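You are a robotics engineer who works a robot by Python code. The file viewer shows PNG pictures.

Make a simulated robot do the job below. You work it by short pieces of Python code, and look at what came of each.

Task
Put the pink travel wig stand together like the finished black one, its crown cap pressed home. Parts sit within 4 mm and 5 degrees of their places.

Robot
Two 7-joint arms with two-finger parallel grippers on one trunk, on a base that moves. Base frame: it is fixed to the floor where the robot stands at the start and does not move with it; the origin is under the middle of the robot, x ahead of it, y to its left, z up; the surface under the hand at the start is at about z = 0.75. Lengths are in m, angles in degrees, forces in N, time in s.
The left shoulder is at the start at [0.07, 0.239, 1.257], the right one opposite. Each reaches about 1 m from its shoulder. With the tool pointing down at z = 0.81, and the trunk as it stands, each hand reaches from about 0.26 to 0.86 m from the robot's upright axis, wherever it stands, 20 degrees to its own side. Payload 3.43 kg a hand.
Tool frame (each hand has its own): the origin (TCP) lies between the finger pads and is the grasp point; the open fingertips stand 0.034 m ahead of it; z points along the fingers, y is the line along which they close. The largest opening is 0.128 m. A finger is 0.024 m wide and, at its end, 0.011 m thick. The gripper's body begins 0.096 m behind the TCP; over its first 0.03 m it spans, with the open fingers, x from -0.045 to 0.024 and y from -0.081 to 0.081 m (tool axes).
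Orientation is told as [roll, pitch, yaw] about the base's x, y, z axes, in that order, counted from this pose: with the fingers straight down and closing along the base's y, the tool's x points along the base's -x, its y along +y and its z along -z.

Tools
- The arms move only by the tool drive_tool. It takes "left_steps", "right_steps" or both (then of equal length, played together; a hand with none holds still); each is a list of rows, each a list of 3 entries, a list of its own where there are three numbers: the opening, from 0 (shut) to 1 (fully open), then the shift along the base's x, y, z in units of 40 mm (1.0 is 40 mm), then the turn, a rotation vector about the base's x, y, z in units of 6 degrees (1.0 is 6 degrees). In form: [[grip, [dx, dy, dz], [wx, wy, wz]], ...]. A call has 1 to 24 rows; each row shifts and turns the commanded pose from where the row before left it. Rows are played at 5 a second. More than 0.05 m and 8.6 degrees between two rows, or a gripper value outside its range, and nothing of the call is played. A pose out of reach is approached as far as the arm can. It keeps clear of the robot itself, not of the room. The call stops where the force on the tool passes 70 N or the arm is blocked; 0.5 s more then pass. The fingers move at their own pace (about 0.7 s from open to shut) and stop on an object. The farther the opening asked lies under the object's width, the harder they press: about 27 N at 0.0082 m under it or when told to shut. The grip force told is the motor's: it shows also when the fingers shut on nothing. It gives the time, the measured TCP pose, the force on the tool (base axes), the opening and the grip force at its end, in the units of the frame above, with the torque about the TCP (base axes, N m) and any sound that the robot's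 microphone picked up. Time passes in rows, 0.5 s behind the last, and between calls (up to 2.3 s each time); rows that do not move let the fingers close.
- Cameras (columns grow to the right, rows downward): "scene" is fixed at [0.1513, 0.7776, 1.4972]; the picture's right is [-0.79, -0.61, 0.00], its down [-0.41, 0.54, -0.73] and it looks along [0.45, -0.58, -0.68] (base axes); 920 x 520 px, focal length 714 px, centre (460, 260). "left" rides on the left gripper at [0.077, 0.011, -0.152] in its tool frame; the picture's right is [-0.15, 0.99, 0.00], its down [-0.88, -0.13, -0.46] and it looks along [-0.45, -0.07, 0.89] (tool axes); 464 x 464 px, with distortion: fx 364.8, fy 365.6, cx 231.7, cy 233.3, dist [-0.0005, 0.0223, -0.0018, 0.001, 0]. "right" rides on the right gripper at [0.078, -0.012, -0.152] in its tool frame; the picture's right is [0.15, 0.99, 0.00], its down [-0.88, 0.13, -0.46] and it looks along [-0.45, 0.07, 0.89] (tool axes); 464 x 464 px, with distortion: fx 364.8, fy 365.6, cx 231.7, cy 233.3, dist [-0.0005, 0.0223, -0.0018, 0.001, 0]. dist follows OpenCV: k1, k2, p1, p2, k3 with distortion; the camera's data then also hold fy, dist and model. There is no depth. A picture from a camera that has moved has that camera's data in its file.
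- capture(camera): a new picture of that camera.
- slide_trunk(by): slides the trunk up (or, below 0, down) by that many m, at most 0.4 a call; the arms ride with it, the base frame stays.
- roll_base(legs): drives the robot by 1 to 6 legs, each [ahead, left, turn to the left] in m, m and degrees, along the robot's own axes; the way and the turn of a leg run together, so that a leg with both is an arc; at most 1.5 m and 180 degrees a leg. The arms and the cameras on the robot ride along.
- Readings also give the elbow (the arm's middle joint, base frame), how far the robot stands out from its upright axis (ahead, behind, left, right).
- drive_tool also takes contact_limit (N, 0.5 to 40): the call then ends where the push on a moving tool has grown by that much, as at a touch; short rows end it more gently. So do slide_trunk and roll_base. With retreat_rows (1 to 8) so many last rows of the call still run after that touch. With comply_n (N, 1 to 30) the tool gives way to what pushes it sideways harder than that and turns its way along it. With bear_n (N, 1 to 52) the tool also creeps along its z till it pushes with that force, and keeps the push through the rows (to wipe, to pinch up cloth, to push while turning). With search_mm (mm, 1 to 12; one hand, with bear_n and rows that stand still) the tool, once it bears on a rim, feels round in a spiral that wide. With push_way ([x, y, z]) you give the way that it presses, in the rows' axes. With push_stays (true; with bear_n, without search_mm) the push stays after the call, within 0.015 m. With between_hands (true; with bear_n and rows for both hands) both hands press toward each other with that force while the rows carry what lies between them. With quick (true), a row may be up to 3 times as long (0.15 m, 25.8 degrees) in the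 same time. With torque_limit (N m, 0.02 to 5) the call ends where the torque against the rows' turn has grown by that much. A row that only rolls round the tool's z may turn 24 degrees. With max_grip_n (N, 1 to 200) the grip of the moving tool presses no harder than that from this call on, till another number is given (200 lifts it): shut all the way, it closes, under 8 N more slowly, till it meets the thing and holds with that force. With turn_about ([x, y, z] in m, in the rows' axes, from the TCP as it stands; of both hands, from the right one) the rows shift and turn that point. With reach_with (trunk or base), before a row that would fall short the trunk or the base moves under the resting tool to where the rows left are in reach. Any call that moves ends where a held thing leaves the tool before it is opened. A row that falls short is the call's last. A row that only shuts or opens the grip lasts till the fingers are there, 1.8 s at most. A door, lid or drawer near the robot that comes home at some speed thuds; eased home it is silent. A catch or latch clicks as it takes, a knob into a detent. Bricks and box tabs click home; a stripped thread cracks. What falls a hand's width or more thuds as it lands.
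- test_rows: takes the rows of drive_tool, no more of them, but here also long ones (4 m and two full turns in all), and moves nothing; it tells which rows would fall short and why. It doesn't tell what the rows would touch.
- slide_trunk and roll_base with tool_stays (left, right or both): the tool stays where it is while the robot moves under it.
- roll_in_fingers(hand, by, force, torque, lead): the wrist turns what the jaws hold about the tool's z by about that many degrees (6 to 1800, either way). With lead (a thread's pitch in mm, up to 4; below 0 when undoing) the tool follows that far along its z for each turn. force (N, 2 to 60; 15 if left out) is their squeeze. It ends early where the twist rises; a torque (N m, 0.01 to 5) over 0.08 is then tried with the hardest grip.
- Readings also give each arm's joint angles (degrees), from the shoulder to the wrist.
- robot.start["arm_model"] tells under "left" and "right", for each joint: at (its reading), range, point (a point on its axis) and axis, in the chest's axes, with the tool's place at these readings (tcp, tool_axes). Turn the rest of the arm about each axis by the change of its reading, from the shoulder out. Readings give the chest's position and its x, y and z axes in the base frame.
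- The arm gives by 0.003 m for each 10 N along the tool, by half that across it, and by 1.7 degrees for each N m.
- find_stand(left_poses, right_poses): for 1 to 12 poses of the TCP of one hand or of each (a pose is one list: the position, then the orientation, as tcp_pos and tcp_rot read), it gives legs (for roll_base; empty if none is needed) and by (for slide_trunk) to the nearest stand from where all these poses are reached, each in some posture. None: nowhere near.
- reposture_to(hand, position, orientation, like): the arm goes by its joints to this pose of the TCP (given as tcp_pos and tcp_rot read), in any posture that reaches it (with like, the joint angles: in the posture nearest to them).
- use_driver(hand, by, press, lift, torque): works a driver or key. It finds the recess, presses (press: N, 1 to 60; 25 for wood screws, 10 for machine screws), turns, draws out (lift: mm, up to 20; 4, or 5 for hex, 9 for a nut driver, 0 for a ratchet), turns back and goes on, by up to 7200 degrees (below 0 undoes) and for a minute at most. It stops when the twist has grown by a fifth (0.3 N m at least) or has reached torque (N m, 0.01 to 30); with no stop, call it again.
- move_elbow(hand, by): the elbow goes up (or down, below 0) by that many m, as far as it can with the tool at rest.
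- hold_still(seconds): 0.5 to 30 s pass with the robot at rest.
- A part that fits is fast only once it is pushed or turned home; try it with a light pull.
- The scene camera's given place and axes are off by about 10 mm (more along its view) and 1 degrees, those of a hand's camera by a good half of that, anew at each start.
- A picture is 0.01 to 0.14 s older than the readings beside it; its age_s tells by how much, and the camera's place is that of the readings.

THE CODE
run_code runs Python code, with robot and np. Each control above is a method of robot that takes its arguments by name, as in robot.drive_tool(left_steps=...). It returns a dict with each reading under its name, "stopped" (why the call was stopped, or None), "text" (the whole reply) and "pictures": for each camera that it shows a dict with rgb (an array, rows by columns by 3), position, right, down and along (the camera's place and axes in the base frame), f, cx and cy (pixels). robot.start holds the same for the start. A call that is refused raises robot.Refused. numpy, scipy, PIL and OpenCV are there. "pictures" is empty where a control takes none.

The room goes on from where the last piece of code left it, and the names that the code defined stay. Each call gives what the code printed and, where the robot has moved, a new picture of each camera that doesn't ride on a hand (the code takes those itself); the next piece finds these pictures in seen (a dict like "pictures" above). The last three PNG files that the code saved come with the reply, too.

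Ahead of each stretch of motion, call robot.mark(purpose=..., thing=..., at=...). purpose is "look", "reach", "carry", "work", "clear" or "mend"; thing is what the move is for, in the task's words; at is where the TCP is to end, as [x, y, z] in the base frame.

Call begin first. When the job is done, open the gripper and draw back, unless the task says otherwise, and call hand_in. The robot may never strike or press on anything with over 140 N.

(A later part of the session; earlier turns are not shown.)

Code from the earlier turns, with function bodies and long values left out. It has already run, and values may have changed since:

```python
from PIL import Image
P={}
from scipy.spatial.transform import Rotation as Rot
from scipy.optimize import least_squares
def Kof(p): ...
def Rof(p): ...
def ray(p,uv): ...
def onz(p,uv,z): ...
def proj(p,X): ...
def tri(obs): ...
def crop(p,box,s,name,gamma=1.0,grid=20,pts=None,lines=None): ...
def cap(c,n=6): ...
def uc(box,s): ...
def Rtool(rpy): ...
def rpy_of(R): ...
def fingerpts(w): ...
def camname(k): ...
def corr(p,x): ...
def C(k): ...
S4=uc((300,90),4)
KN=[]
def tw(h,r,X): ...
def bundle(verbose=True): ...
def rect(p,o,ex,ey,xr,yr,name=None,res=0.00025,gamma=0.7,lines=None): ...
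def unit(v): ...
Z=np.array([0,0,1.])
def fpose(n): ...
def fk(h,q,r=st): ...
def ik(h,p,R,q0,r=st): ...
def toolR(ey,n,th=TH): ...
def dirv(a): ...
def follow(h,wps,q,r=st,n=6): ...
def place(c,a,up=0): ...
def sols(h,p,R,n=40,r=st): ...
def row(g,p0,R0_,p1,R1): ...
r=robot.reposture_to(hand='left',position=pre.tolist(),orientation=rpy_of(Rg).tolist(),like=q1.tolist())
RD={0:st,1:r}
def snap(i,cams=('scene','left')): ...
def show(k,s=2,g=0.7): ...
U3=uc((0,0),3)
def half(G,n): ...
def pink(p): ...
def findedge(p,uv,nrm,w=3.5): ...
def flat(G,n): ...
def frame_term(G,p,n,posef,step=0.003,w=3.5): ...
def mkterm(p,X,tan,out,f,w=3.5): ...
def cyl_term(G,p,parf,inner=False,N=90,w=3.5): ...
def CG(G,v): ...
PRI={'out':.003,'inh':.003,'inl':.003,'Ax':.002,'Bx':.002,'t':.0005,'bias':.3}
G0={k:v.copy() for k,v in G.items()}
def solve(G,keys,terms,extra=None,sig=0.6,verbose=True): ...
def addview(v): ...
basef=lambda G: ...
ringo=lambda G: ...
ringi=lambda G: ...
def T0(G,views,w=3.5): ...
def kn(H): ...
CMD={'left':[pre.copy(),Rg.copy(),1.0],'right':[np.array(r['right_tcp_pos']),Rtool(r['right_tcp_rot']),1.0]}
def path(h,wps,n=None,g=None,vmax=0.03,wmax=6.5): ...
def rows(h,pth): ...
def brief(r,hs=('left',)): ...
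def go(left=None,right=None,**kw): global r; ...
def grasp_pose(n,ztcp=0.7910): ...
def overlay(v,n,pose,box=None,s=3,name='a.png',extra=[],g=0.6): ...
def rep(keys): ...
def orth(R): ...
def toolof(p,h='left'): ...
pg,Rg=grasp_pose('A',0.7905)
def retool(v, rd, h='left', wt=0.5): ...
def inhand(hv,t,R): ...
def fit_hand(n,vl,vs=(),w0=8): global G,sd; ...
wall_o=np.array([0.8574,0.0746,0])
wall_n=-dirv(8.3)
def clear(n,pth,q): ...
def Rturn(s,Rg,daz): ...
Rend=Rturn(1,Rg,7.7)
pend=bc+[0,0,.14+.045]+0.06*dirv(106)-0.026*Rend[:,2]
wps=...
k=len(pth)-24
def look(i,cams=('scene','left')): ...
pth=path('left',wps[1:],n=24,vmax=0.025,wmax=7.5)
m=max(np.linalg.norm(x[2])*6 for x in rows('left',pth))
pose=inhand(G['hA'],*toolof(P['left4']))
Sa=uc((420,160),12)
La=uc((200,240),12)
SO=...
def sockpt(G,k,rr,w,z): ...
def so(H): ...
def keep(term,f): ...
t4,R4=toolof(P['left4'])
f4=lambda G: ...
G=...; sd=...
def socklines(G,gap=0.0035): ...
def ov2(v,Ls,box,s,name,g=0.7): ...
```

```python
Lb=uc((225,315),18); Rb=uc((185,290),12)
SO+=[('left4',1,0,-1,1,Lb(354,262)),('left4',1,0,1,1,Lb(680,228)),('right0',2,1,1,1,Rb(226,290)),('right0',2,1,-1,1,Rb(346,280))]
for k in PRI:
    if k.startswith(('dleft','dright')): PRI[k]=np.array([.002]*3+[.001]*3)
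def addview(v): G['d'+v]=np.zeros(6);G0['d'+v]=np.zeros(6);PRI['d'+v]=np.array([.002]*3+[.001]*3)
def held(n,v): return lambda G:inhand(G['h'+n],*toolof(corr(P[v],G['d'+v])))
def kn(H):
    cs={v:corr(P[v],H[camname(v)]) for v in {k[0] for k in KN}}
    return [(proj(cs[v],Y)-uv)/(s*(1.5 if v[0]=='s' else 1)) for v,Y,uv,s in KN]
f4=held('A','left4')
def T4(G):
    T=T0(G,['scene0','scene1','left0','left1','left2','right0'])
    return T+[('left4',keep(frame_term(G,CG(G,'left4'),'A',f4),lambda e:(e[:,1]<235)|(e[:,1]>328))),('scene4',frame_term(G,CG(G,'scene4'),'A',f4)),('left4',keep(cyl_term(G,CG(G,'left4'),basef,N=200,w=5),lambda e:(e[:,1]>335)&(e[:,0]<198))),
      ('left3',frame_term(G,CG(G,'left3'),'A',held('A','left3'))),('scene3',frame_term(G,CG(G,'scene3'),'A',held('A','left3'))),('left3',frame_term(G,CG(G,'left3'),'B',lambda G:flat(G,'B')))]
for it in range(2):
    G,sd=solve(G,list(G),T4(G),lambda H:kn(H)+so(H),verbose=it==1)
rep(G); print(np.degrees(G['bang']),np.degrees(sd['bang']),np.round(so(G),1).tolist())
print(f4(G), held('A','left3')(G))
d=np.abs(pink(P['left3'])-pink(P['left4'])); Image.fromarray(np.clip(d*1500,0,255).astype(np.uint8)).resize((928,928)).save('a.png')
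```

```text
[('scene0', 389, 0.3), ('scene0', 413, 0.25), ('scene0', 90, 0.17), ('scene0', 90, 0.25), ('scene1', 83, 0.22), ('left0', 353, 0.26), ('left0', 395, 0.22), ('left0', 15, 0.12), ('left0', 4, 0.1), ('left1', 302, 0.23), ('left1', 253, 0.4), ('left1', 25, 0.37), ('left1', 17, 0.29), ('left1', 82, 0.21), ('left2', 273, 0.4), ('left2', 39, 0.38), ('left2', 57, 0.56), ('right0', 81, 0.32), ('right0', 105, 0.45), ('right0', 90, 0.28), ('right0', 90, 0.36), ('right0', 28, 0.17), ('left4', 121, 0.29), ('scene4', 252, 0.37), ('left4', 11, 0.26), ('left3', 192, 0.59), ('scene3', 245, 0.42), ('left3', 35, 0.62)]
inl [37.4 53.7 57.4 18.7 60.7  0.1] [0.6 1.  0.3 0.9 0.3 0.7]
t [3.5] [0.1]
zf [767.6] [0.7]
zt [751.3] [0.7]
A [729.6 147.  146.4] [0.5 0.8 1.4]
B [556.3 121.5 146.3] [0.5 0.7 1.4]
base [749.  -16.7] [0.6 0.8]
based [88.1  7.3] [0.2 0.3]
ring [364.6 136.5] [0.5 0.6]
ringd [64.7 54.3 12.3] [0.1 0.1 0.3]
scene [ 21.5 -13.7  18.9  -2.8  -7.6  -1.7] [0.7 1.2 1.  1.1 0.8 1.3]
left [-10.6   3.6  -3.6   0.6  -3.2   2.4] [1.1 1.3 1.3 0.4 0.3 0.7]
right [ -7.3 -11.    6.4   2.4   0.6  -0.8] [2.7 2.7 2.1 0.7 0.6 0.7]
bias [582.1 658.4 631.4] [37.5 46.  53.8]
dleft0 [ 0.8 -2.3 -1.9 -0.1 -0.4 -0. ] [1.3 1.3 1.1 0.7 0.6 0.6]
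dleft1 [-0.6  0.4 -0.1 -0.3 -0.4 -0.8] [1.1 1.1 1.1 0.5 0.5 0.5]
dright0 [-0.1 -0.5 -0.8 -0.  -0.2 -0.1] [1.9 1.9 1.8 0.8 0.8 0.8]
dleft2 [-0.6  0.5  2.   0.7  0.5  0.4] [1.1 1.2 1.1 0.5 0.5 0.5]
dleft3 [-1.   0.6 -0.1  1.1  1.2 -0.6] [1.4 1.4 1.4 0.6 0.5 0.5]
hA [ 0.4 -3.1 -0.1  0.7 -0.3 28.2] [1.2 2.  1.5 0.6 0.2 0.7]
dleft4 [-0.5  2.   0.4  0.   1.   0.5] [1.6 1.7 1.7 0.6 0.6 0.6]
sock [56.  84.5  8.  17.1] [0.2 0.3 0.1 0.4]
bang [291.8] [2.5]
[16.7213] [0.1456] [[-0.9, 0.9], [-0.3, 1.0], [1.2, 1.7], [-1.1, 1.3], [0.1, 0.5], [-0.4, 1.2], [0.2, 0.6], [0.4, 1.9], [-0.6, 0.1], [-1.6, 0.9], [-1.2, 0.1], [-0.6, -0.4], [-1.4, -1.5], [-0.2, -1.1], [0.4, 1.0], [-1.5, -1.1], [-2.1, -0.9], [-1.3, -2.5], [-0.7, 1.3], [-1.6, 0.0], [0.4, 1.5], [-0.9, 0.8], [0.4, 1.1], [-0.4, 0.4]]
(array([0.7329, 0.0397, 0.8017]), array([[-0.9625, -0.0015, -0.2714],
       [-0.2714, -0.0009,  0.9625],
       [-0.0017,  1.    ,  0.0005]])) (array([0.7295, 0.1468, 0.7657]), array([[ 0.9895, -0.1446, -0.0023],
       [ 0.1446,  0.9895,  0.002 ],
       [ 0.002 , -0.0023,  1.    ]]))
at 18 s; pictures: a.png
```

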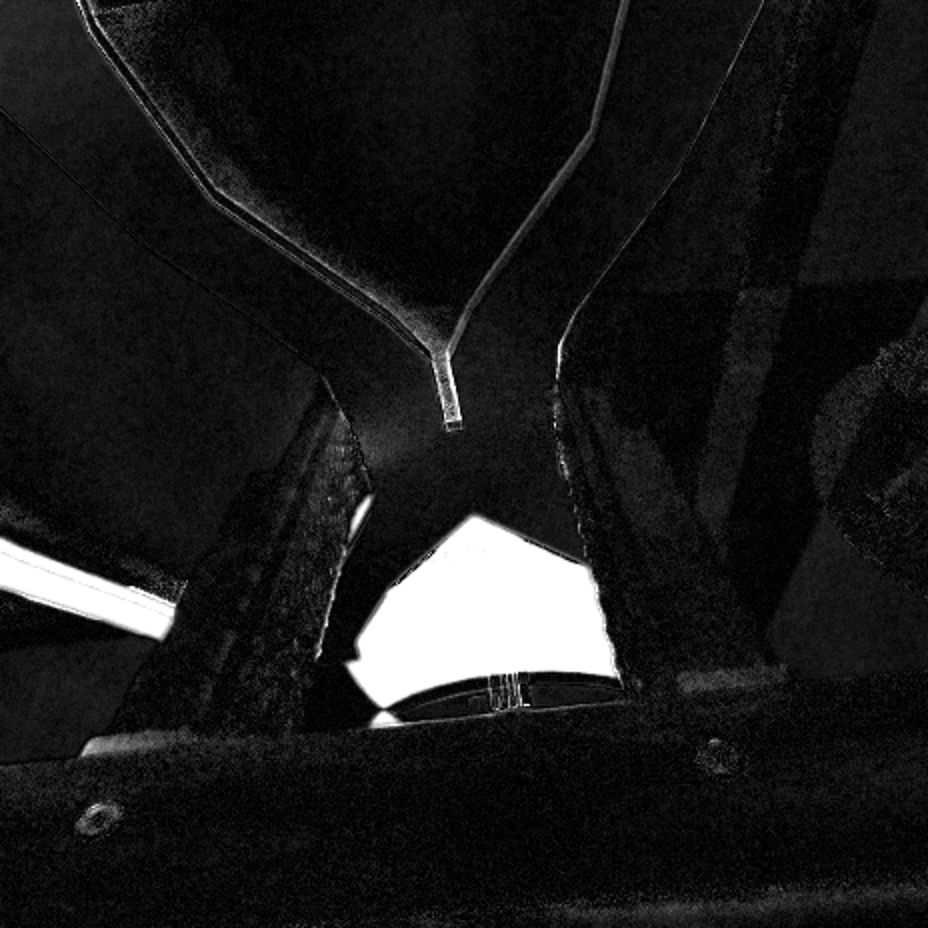

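```python
def upright(G,k,up):
    a=np.degrees(G['bang'][0])+90*k; n=dirv(a); return np.r_[G['base'],G['zt'][0]+G['based'][1]+up],np.array([np.cross(Z,n),Z,n]).T
def relmove(h,cur,tgt):
    dR=tgt[1]@cur[1].T; return tgt[0]+dR@(CMD[h][0]-cur[0]),orth(dR@CMD[h][1])
p1,R1=relmove('left',f4(G),upright(G,1,0.021)); print(p1,rpy_of(R1))
robot.mark(purpose='carry',thing='open-topped pink frame',at=(p1-[0,0,.021]).tolist())
go(path('left',[(p1+[0,0,.012]+0.012*dirv(106),R1),(p1,R1)],n=7))
look(5)
pose=held('A','left5')(G); print(pose,upright(G,1,.021))
overlay('left5','A',pose,(140,270,330,370),8,'a.png',socklines(G)); overlay('scene5','A',pose,(400,20,545,245),6,'b.png',g=0.9); crop(P['scene5'],(420,160,535,245),12,'c.png',.9,grid=10)
```

```text
[0.7412 0.008  0.9319] [  0.2325  65.0261 107.1702]
t 19.7 stopped None
left [0.7399, 0.0077, 0.9305] [0.2, 65.0, 107.0] F [0.5, -0.2, -0.9] T [0.0, 0.03, 0.02] w 0.0534 27.2 q [47.9, 22.8, -46.9, 76.2, 93.5, -50.6, 127.4] el [0.3844, 0.3825, 1.0055] | cmd [0.7412 0.008  0.9319] [  0.2  65.  107.2]
>> left joints allow a turn about the tool's z of: [300.0, -80.0]
pic pose [0.7411 0.008  0.9326] [  0.0759  65.0764 106.9806]
(array([ 0.7483, -0.017 ,  0.7802]), array([[-0.9579,  0.0005, -0.2872],
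       [-0.2872,  0.0013,  0.9579],
       [ 0.0009,  1.    , -0.0011]])) (array([ 0.749 , -0.0167,  0.7796]), array([[-0.9577,  0.    , -0.2877],
       [-0.2877,  0.    ,  0.9577],
       [ 0.    ,  1.    ,  0.    ]]))
at 20 s; pictures: scene, a.png, b.png, c.png
```

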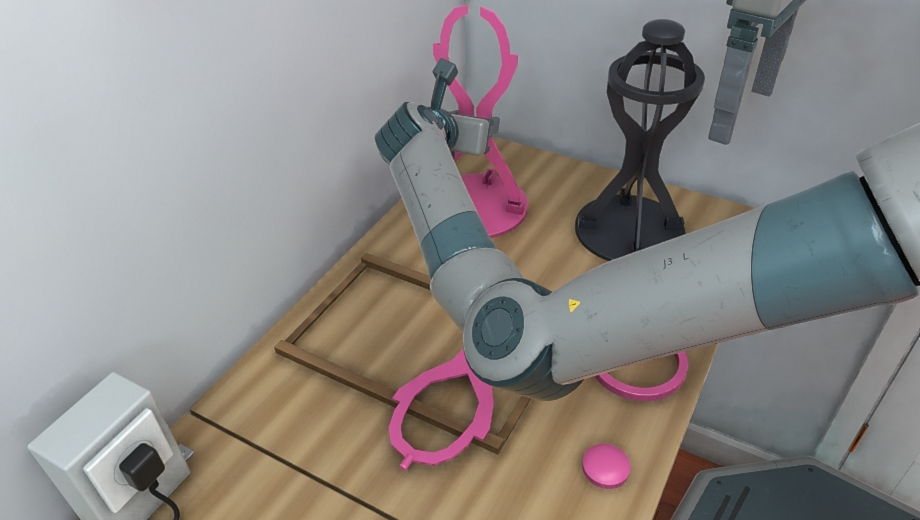

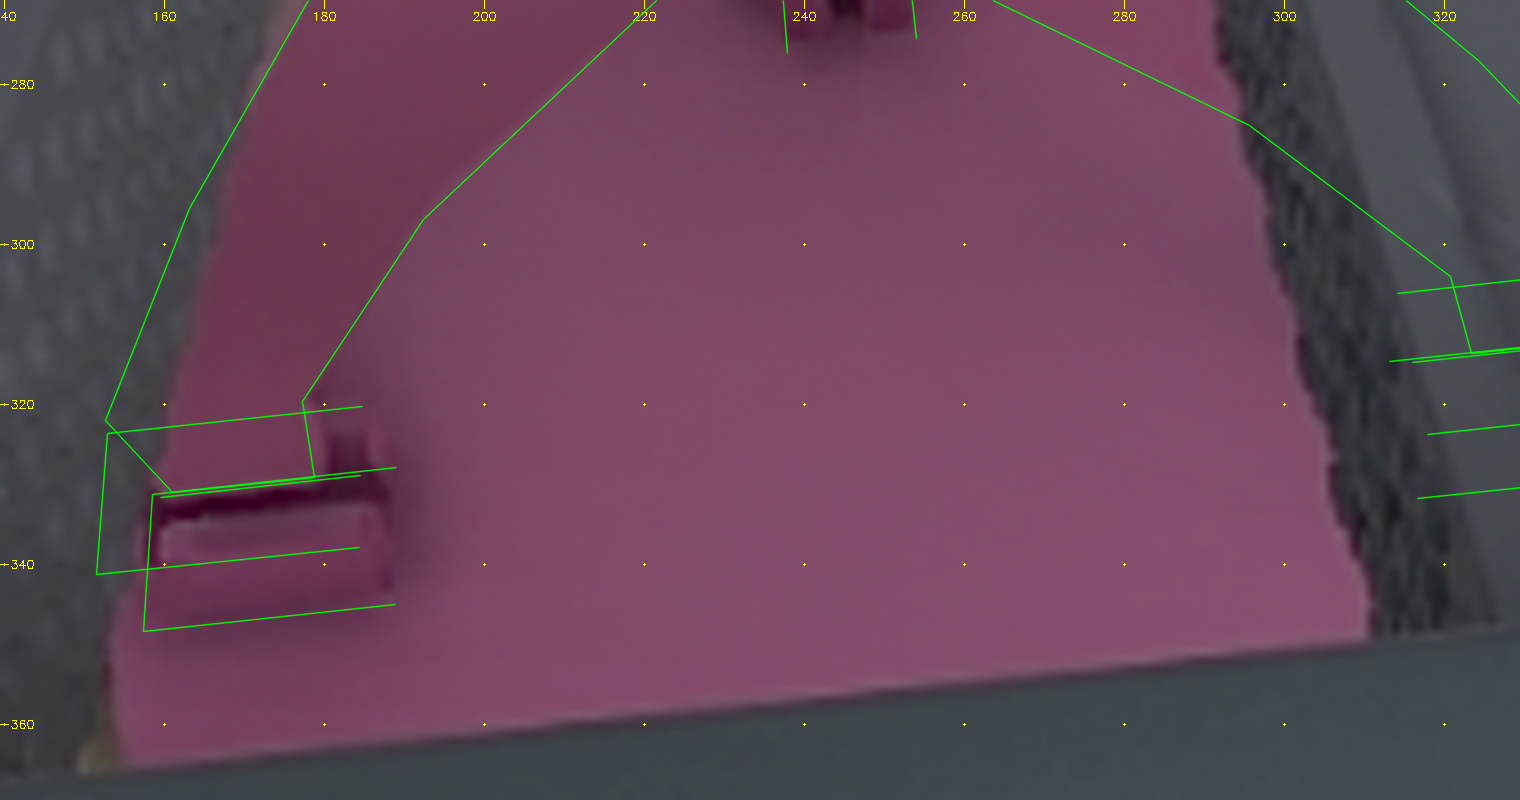

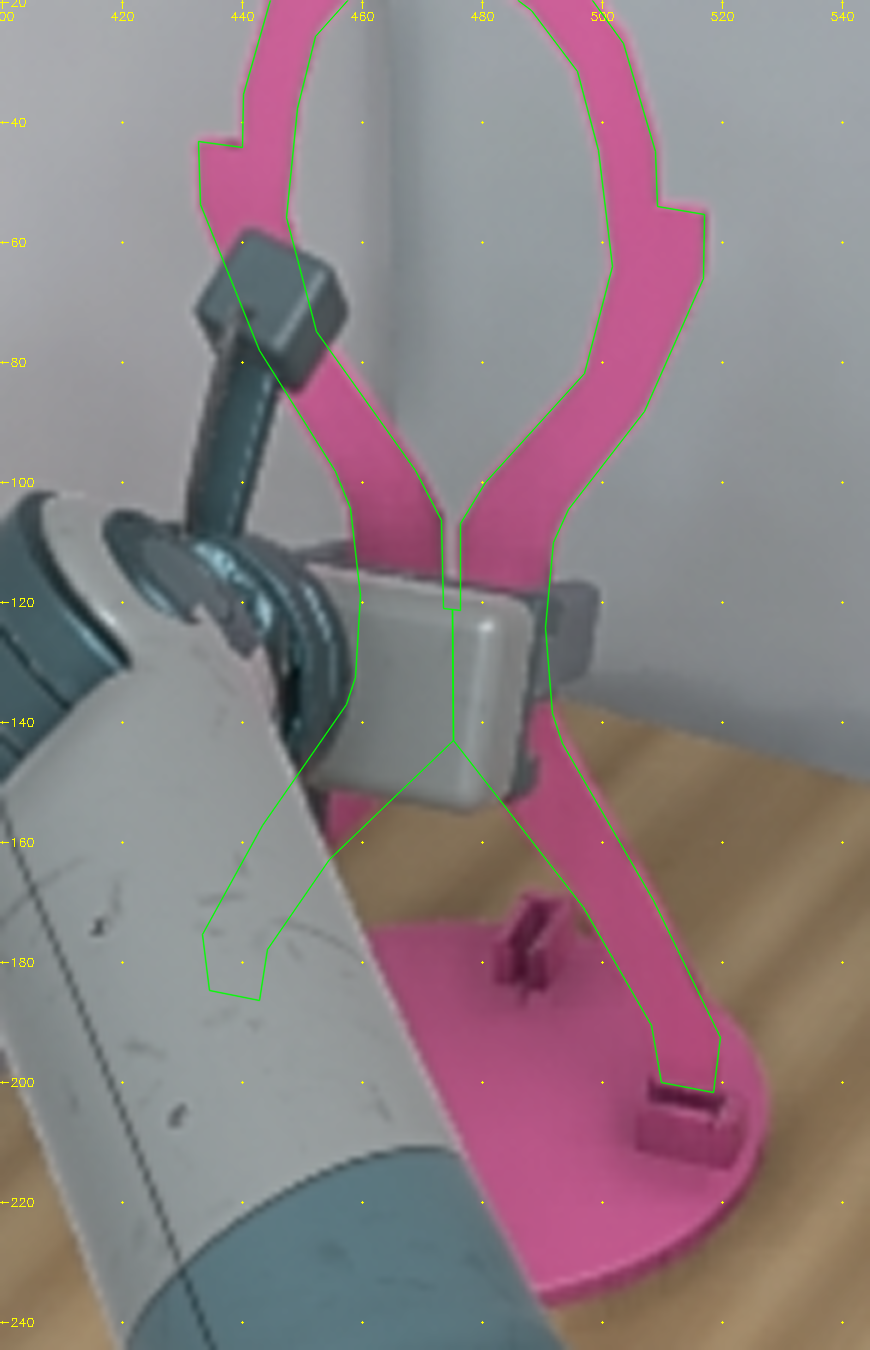

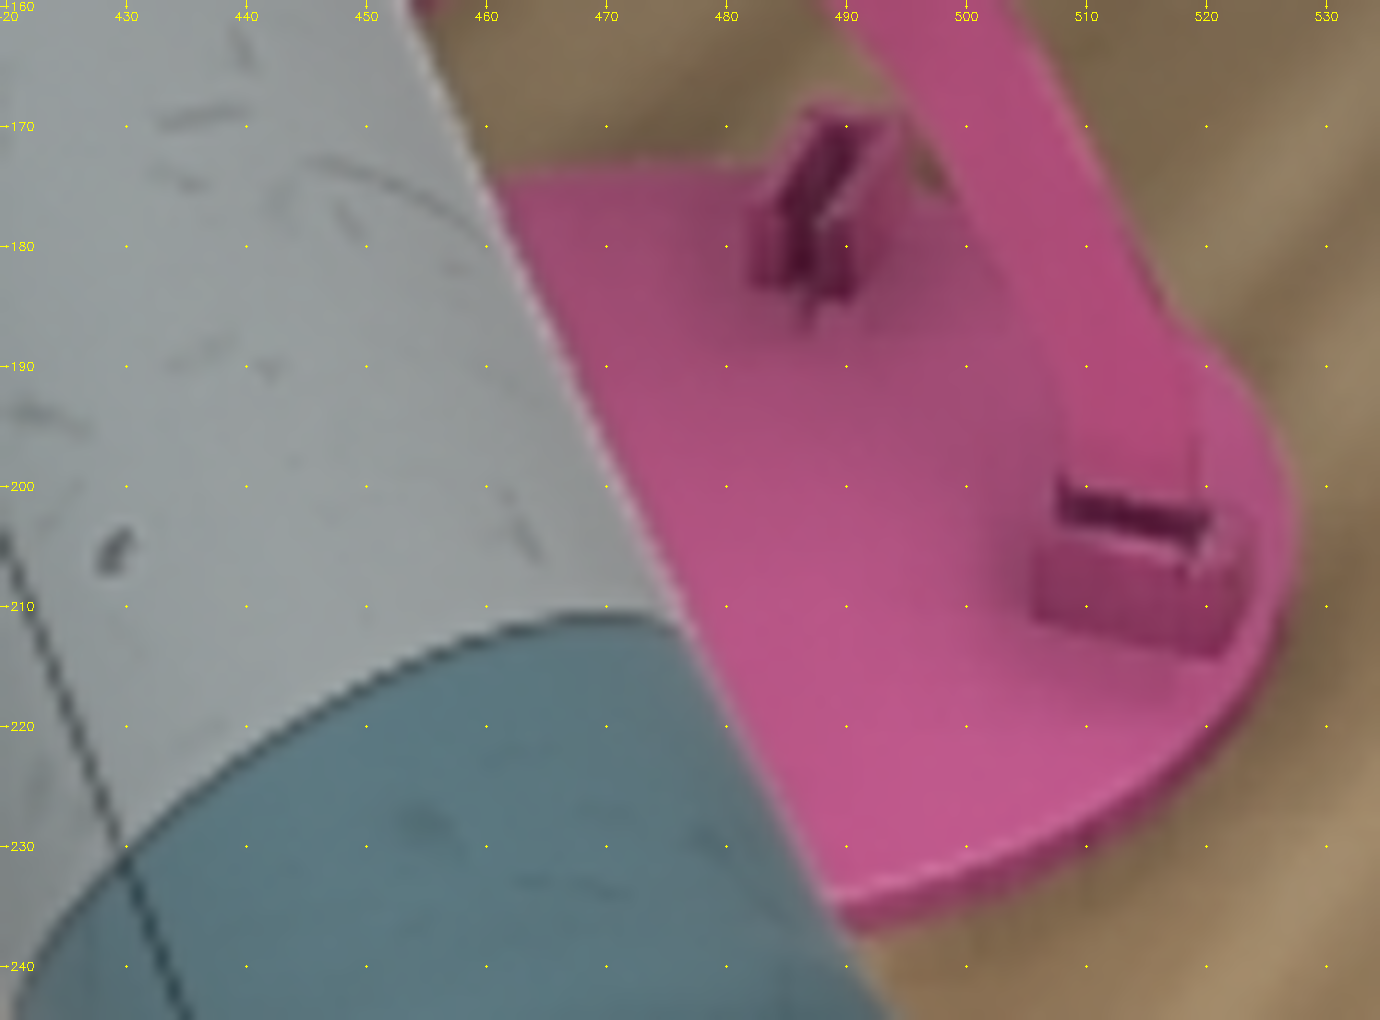

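```python
p1=CMD['left'][0]-0.0005*dirv(106.7)+0.0004*dirv(16.7)
robot.mark(purpose='work',thing='open-topped pink frame',at=(p1-[0,0,.022]).tolist())
go([(p1-[0,0,d],R1,0.0) for d in np.arange(0.002,0.0261,0.002)],contact_limit=7)
look(6)
pose=held('A','left6')(G); print(pose,upright(G,1,0))
overlay('left6','A',pose,(140,170,330,370),6,'a.png',socklines(G)); overlay('scene6','A',pose,(400,10,545,245),6,'b.png',g=0.9); crop(P['scene6'],(420,160,535,245),12,'c.png',.9,grid=10)
```

```text
t 22.6 stopped None
left [0.7424, 0.0077, 0.9098] [0.0, 65.3, 107.0] F [0.4, 0.5, 4.6] T [-0.03, 0.06, -0.04] w 0.0534 26.7 q [46.5, 21.6, -46.4, 73.2, 94.5, -50.3, 123.4] el [0.3833, 0.3766, 0.9961] | cmd [0.7417 0.0076 0.9059] [  0.2  65.  107.2]
>> left joints allow a turn about the tool's z of: [290.0, -50.0]
pic pose [0.7435 0.0078 0.9085] [  0.1402  65.2217 107.0071]
(array([ 0.751 , -0.0176,  0.7579]), array([[-0.9575, -0.0011, -0.2884],
       [-0.2884,  0.0049,  0.9575],
       [ 0.0004,  1.    , -0.005 ]])) (array([ 0.749 , -0.0167,  0.7586]), array([[-0.9577,  0.    , -0.2877],
       [-0.2877,  0.    ,  0.9577],
       [ 0.    ,  1.    ,  0.    ]]))
at 23 s; pictures: scene, a.png, b.png, c.png
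```

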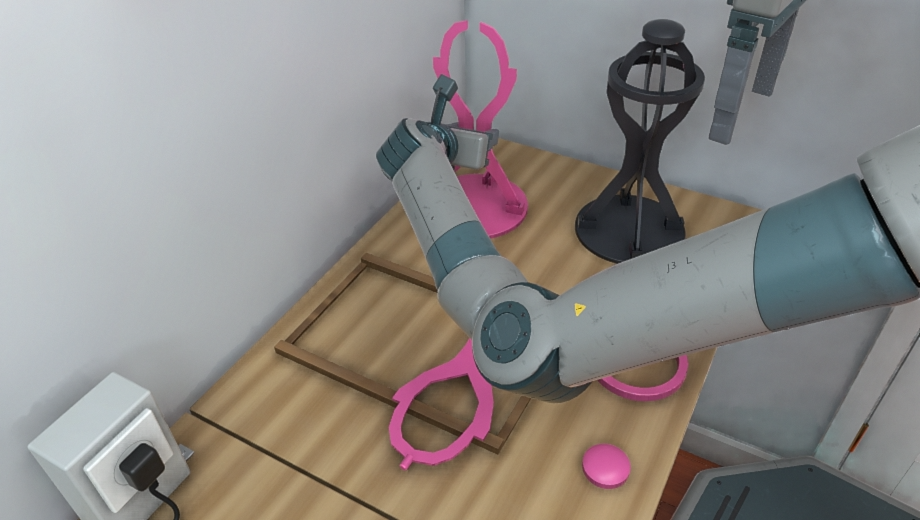

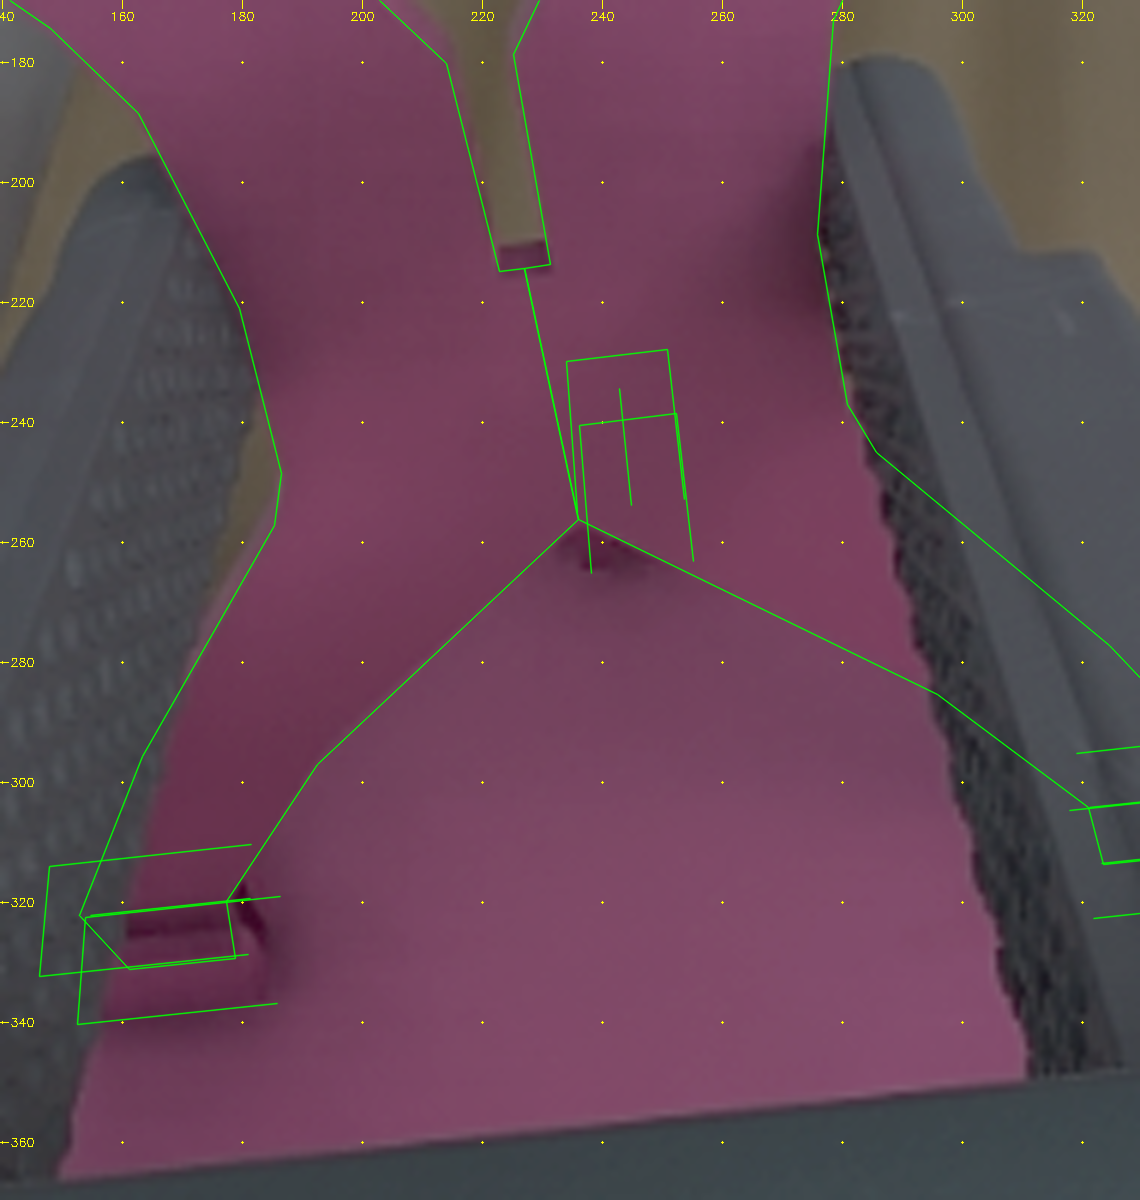

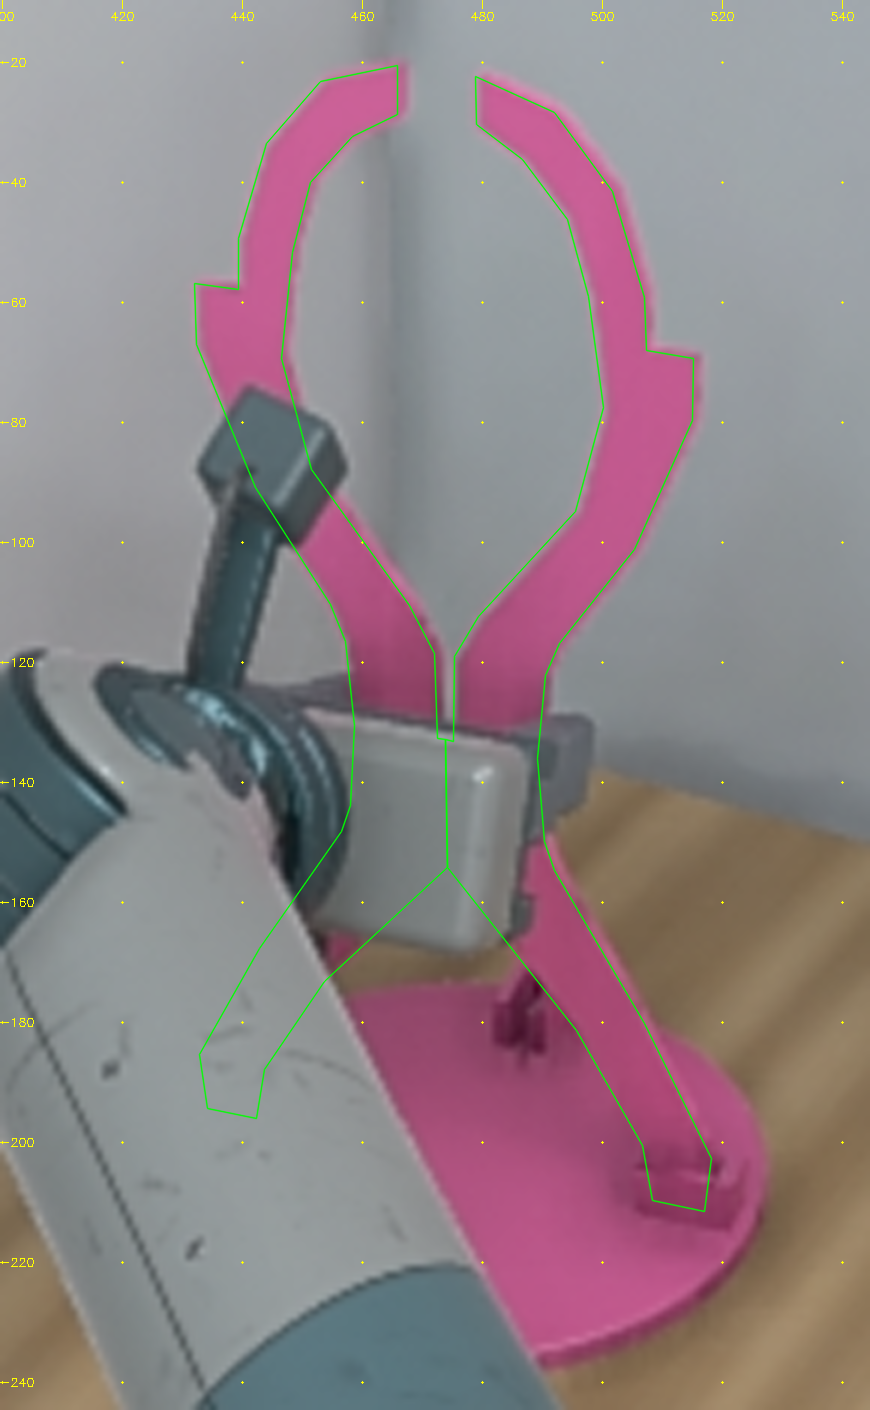

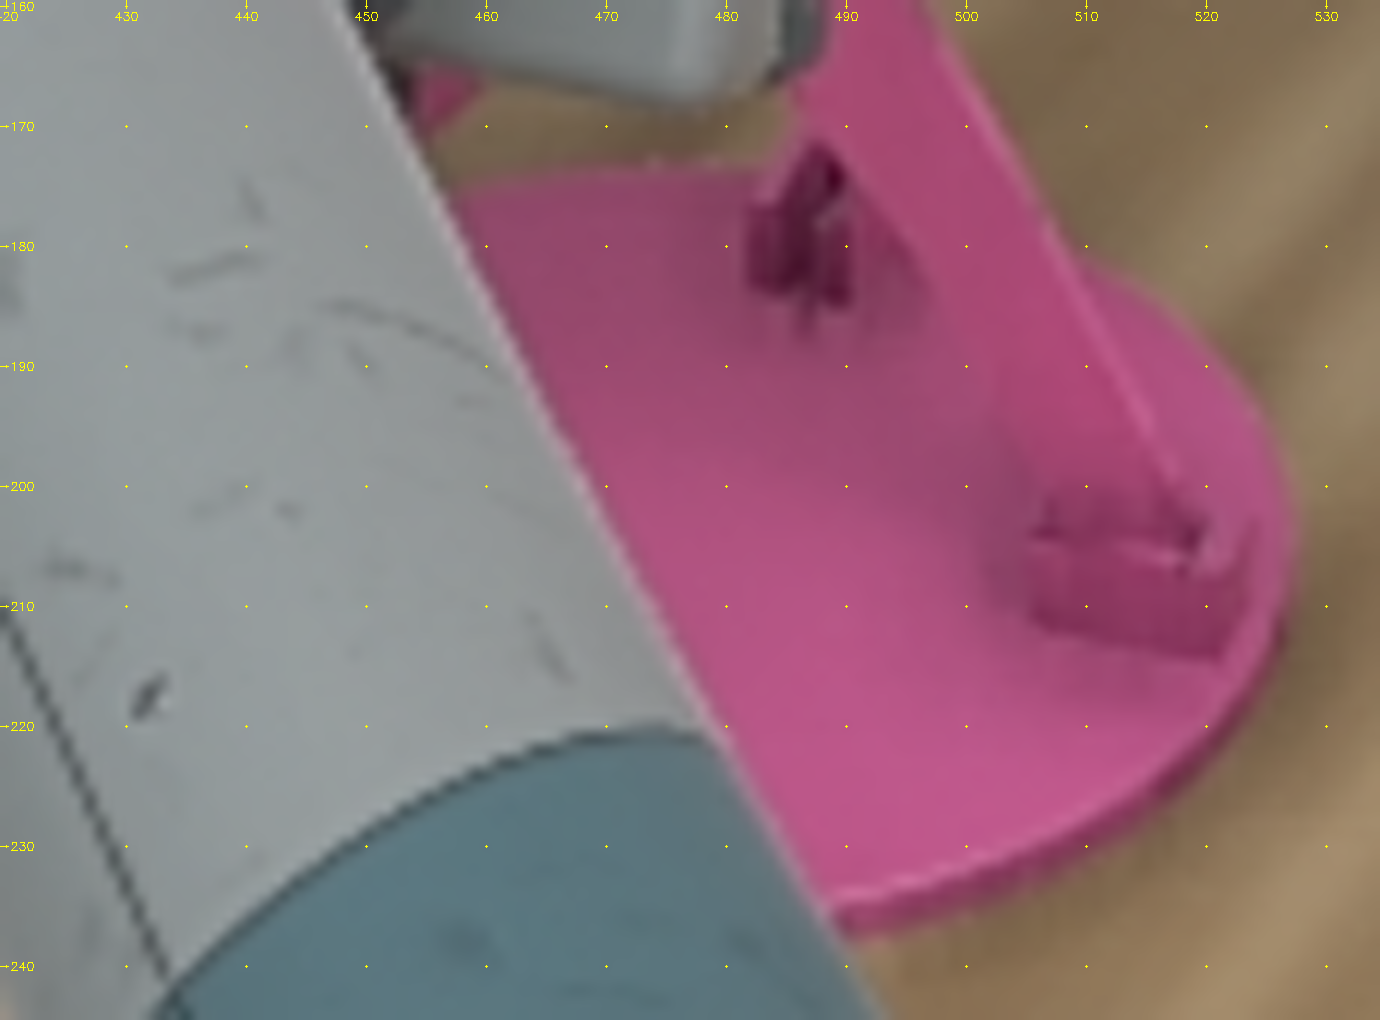

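```python
s1=CG(G,'scene1')
def circfit(X):
    s=least_squares(lambda c:np.linalg.norm(X[:,:2]-c[:2],axis=1)-c[2],[*X[:,:2].mean(0),.05]); return s.x,s.fun.std()
print(circfit(onz(CG(G,'left4'),[U3(1310,543),U3(1250,580),U3(1218,640),U3(1218,720),U3(1260,800),U3(1320,858),U3(1385,895)],0.755)))
Sc=uc((595,10),10)
print(circfit(onz(s1,[Sc(143,600),Sc(215,500),Sc(1097,670),Sc(1040,570),Sc(680,853),Sc(420,820),Sc(900,828)],0.7586+.2606+.012)))
# gripper body's half width, from the first picture
t0,R0t=toolof(P['left0']); s0=CG(G,'scene0')
for uv in [S4(186,487),S4(186,402),S4(163,392)]:
    d=R0t.T@ray(s0,uv)[0]; o=R0t.T@(s0['position']-t0); print([ (o+d*(x-o[0])/d[0]).round(3) for x in (0.024,)])
bt=np.array([0.7105,0.0103]); turn=-27.5
Rz=Rot.from_rotvec(Z*np.radians(turn)).as_matrix(); bc=np.r_[G['base'],0]
pc=CMD['left'][0]+[0,0,0.0045]
p2=np.r_[bt,0]+Rz@(pc-bc); R2=Rz@R1
clear('A',[(p2,R2,0)],np.array(r['left_joint angles']))
print(robot.test_rows(left_steps=rows('left',[(p2,R2,0)]))['text'])
G['hB']=G['hA'].copy()
clear('B',[(*place(bt,196.7+turn,u),0) for u in (0,.1,.25)],np.array([55,25,-76,108,-10,-74,-107.]))
```

```text
(array([ 0.5064, -0.1096,  0.0899]), np.float64(0.0005935968643652865))
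(array([ 0.5063, -0.1164,  0.0647]), np.float64(0.00041092424619760946))
[array([ 0.024,  0.064, -0.096])]
[array([ 0.024,  0.061, -0.113])]
[array([ 0.024,  0.066, -0.119])]
[0.7153 0.0353 0.9104] wall 0.081 cam 0.123 wrist 0.077 zmin 0.759 fore 0.242 black 0.192/0.260 [ 55.  15. -44.  48. 108. -83.  93.] 0.0 [0.43 0.33 1.04]
every row is in reach
[0.6865 0.0149 0.9114] wall 0.128 cam 0.283 wrist 0.380 zmin 0.760 fore 0.243 black 0.198/0.166 [  50.   24.  -78.  108.   -8.  -72. -105.] 0.0 [0.38 0.38 1.  ]
[0.6865 0.0149 1.0114] wall 0.128 cam 0.283 wrist 0.380 zmin 0.860 fore 0.243 black 0.198/0.166 [  57.   24.  -74.  116.    2.  -82. -109.] 0.0 [0.42 0.38 1.05]
[0.6865 0.0149 1.1614] wall 0.128 cam 0.283 wrist 0.380 zmin 1.010 fore 0.243 black 0.198/0.166 [  70.   22.  -66.  120.   18.  -93. -114.] 0.0 [0.46 0.37 1.13]
at 23 s; pictures: scene
```

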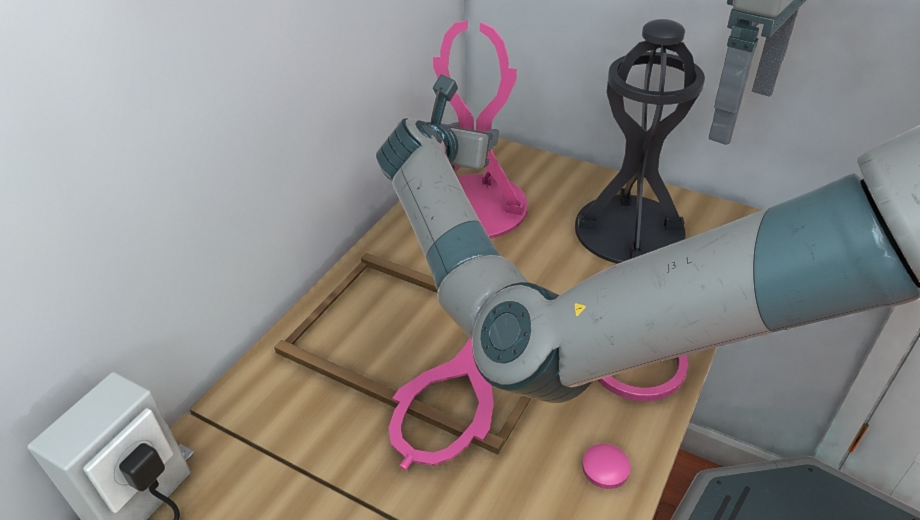

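```python
robot.mark(purpose='carry',thing='pink base with the first frame',at=p2.tolist())
ss=np.cumsum([.4,.8]+[1]*9+[.8,.4]); ss/=ss[-1]
pth=[(pc,R1,0.0)]
for s in ss:
    Rs=Rot.from_rotvec(Z*np.radians(turn)*s).as_matrix(); pth.append((bc+(np.r_[bt,0]-bc)*s+Rs@(pc-bc),Rs@R1,0.0))
go(pth,contact_limit=12)
look(7)
base0=(G['base'].copy(),G['bang'].copy())
G['base']=bt.copy(); G['bang']=base0[1]+np.radians(turn)
pose=held('A','left7')(G); print(pose,upright(G,1,0))
overlay('left7','A',pose,None,3,'a.png',socklines(G)); overlay('scene7','A',pose,(400,10,585,265),5,'b.png',socklines(G),g=0.9)
```

```text
t 25.9 stopped None
left [0.7157, 0.0349, 0.9097] [0.0, 64.9, 79.5] F [0.1, -0.4, 0.8] T [-0.02, 0.0, 0.06] w 0.0534 26.9 q [55.1, 16.1, -45.0, 49.5, 108.5, -81.6, 93.7] el [0.4252, 0.3365, 1.0361] | cmd [0.7153 0.0353 0.9104] [ 0.2 65.  79.7]
>> left joints allow a turn about the tool's z of: [260.0, -80.0]
pic pose [0.7157 0.0342 0.9106] [ 0.1587 65.0532 79.5784]
(array([0.7112, 0.0091, 0.7588]), array([[-0.9826,  0.0004,  0.1858],
       [ 0.1858, -0.0001,  0.9826],
       [ 0.0004,  1.    , -0.    ]])) (array([0.7105, 0.0103, 0.7586]), array([[-0.9824,  0.    ,  0.187 ],
       [ 0.187 ,  0.    ,  0.9824],
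       [ 0.    ,  1.    ,  0.    ]]))
at 26 s; pictures: scene, a.png, b.png
```

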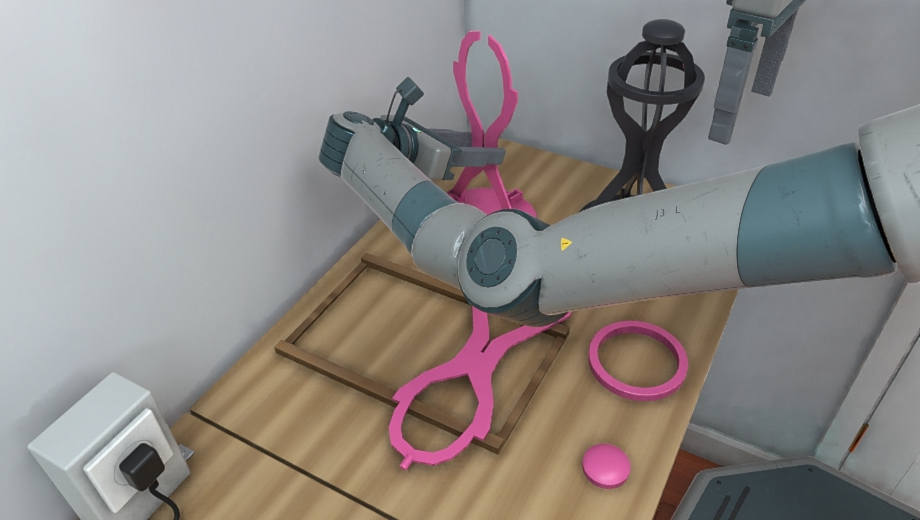

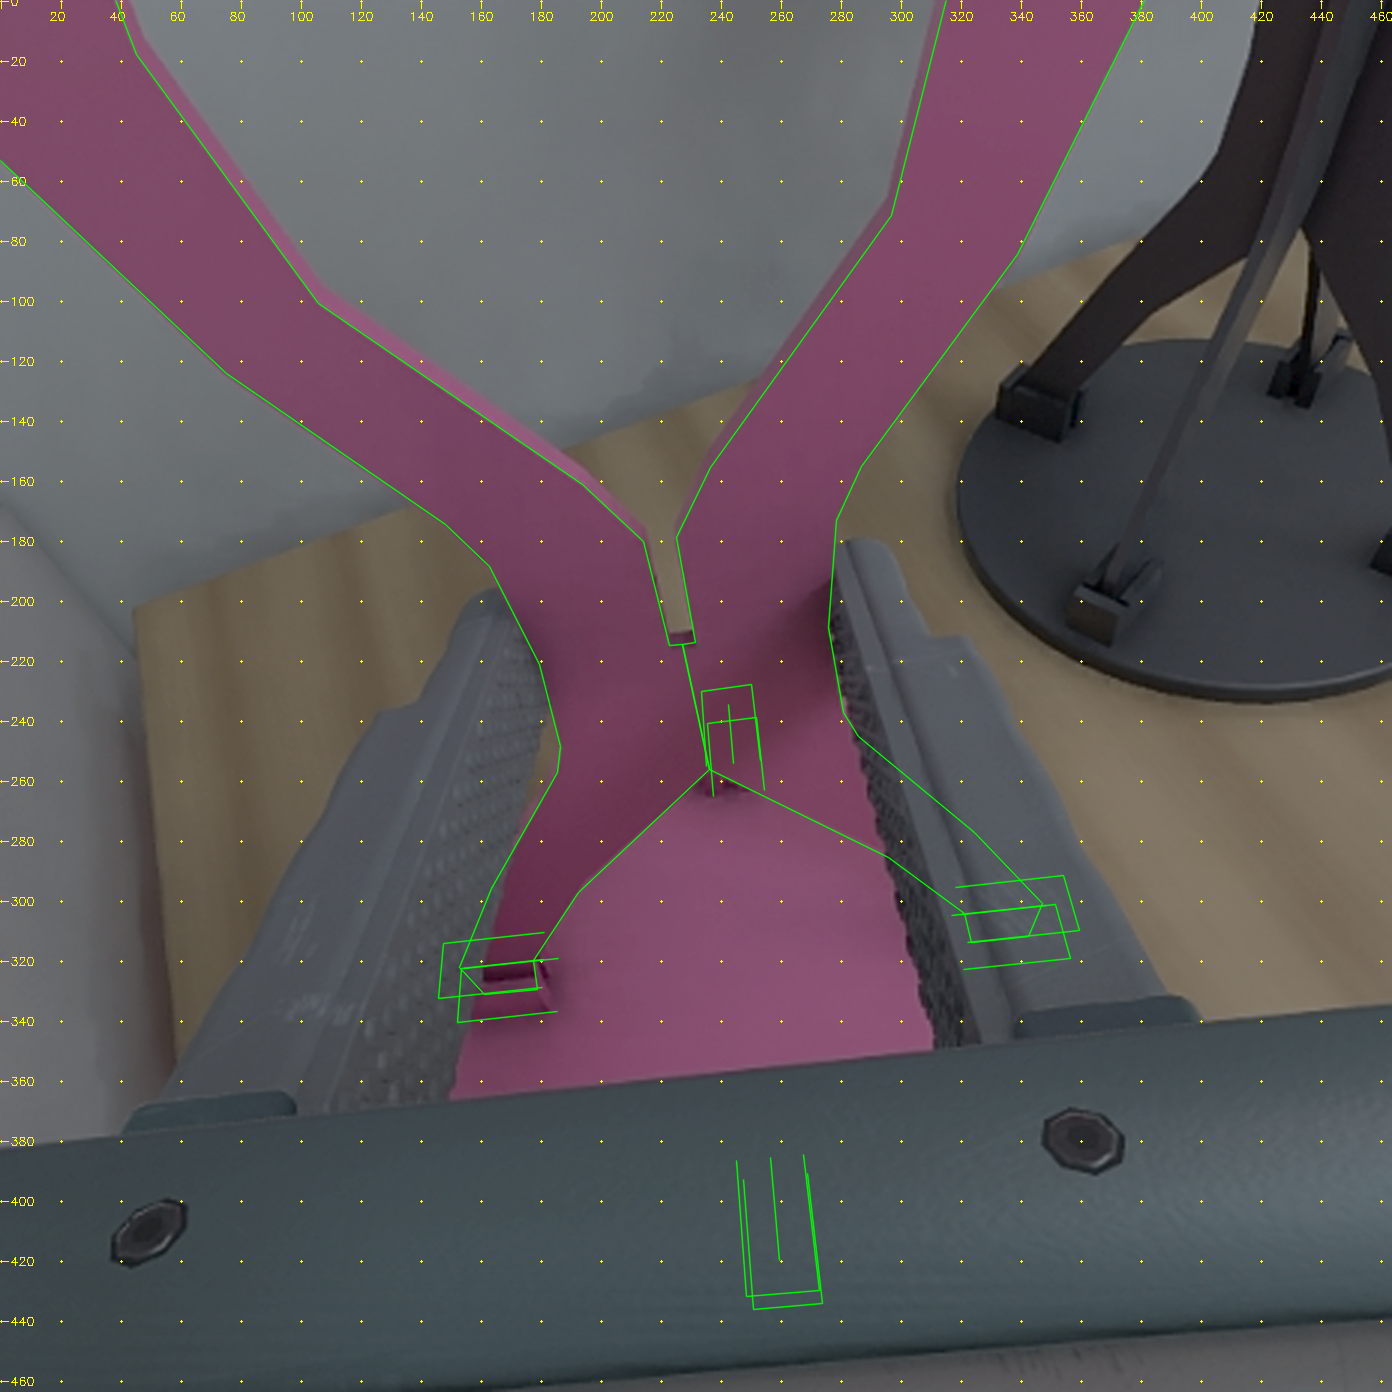

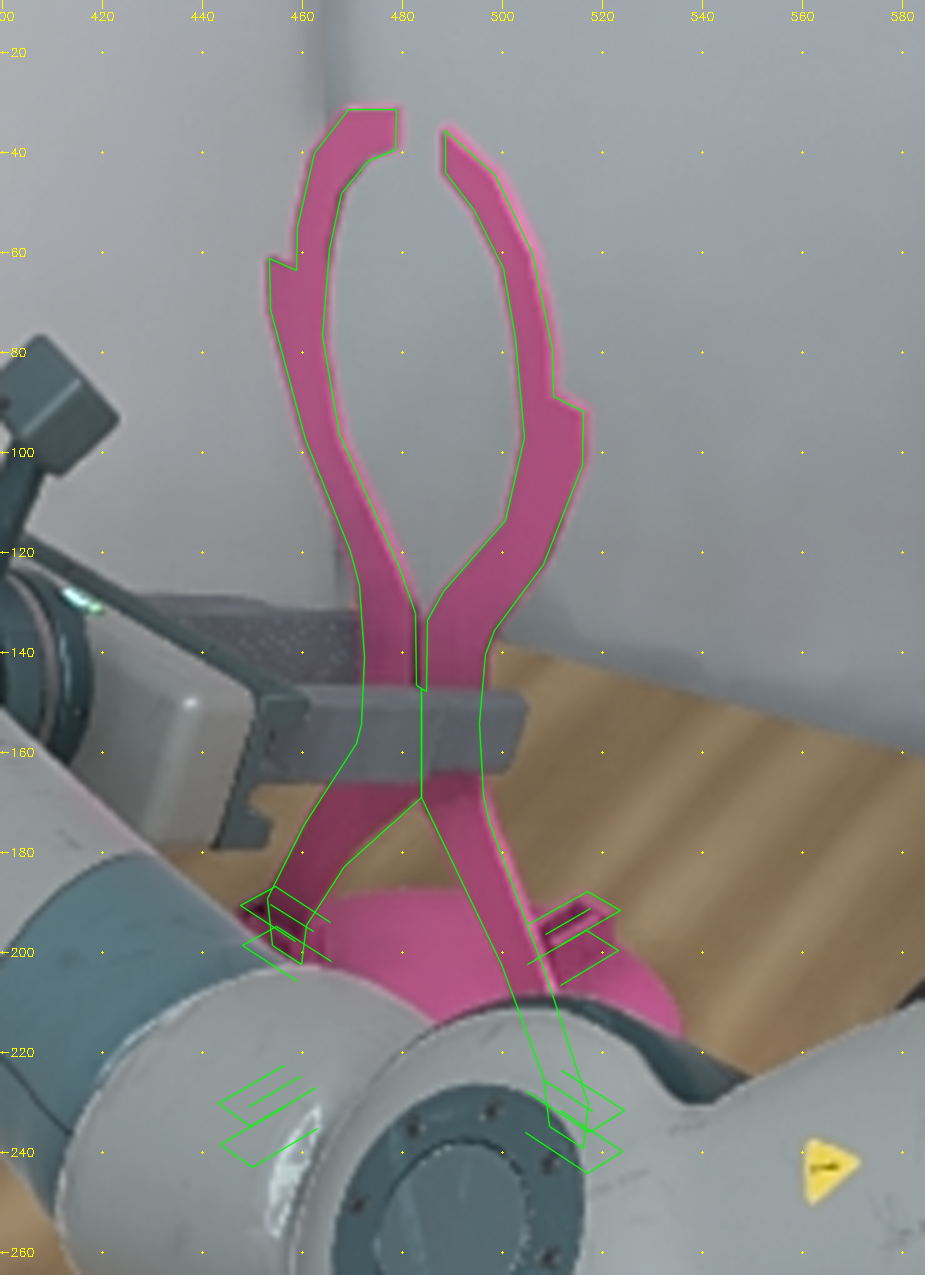

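```python
print('skirting',onz(CG(G,'right0'),[(143,0),(149,60)],0), onz(CG(G,'scene0'),[(684,447),(716,462)],0))
pR=CMD['right'][0]+[-0.045,0,0.03]; RR=Rtool([0,0,25])
q,e=ik('right',pR,RR,np.array(r['right_joint angles']),r); print(q,e,fk('right',q,r)[2][3],r['right_elbow'])
pgB,RgB=grasp_pose('B',0.7905); print(pgB)
p0,Rc,_=CMD['left']
daz=rpy_of(Rc)[2]-(90+np.degrees(G['B'][2]))
pa=p0-0.045*Rc[:,2]
pb=np.array([0.685,0.14,0.965]); Rb_=Rturn(.93,RgB,-3)
wB=[(np.array([0.61,0.25,0.95]),Rturn(.5,RgB,0)),(pgB-0.11*RgB[:,2]+[0.008,-0.01,0],Rturn(.08,RgB,0)),(pgB-0.035*RgB[:,2],RgB)]
pth=path('left',[(pa,Rc),(pb,Rb_)]+wB,g=.62)
q=np.array(r['left_joint angles'])
for p,R,g in pth[::3]:
    q,e=ik('left',p,R,q,r); pts=fk('left',q,r)[2]; print(p,q.round(0),round(e,1),pts[3],round((pts[5]-wall_o)@wall_n,3))
print(robot.test_rows(left_steps=rows('left',pth[1::2]))['text'],robot.test_rows(right_steps=rows('right',[(pR,RR,1)]))['text'])
```

```text
skirting [[ 0.2132 -0.3315  0.    ]
 [ 0.3648 -0.3098  0.    ]] [[ 0.3563 -0.3259  0.    ]
 [ 0.278  -0.3321  0.    ]]
[ 153.8567    0.7071 -131.6297  141.1616  135.2431  -28.7048   61.142 ] 0.0015177963630375046 [ 0.2795 -0.2221  1.632 ] [0.2924, -0.1857, 1.6212]
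[0.5342 0.2711 0.7905]
[0.7185 0.0443 0.9145] [ 56.  16. -45.  47. 109. -83.  92.] 0.0 [0.4309 0.3344 1.0439] 0.072
[0.706  0.1129 0.9526] [ 52.  27. -42.  64. 109. -79.  99.] 0.0 [0.3946 0.4142 1.0368] 0.1
[0.6711 0.162  0.9646] [ 41.  39. -36.  90. 100. -63. 103.] 0.0 [0.3159 0.494  1.0146] 0.192
[0.6509 0.1946 0.9622] [ 36.  44. -33.  96.  97. -60.  89.] 0.0 [0.2825 0.5239 1.0165] 0.224
[0.6346 0.2199 0.9581] [ 37.  47. -33.  96.  98. -66.  68.] 0.0 [0.2764 0.5372 1.0277] 0.225
[0.6187 0.2407 0.9529] [ 39.  48. -35.  96.  97. -73.  47.] 0.0 [0.2816 0.5448 1.0428] 0.219
[0.5999 0.2597 0.9468] [ 41.  50. -36.  98.  95. -78.  28.] 0.0 [0.2794 0.5549 1.0557] 0.225
[0.5777 0.279  0.9382] [ 40.  53. -37. 102.  92. -79.  10.] 0.0 [0.2644 0.5698 1.0649] 0.244
[0.5563 0.2954 0.9249] [ 37.  56. -38. 105.  90. -79.  -7.] 0.0 [0.2453 0.5838 1.0714] 0.266
[0.5402 0.3055 0.9045] [ 35.  58. -39. 108.  87. -77. -24.] 0.0 [0.2319 0.5913 1.0734] 0.281
[0.5331 0.2974 0.856 ] [ 34.  56. -43. 107.  81. -76. -40.] 0.0 [0.2326 0.5822 1.0575] 0.289
every row is in reach every row is in reach
at 26 s; pictures: scene
```

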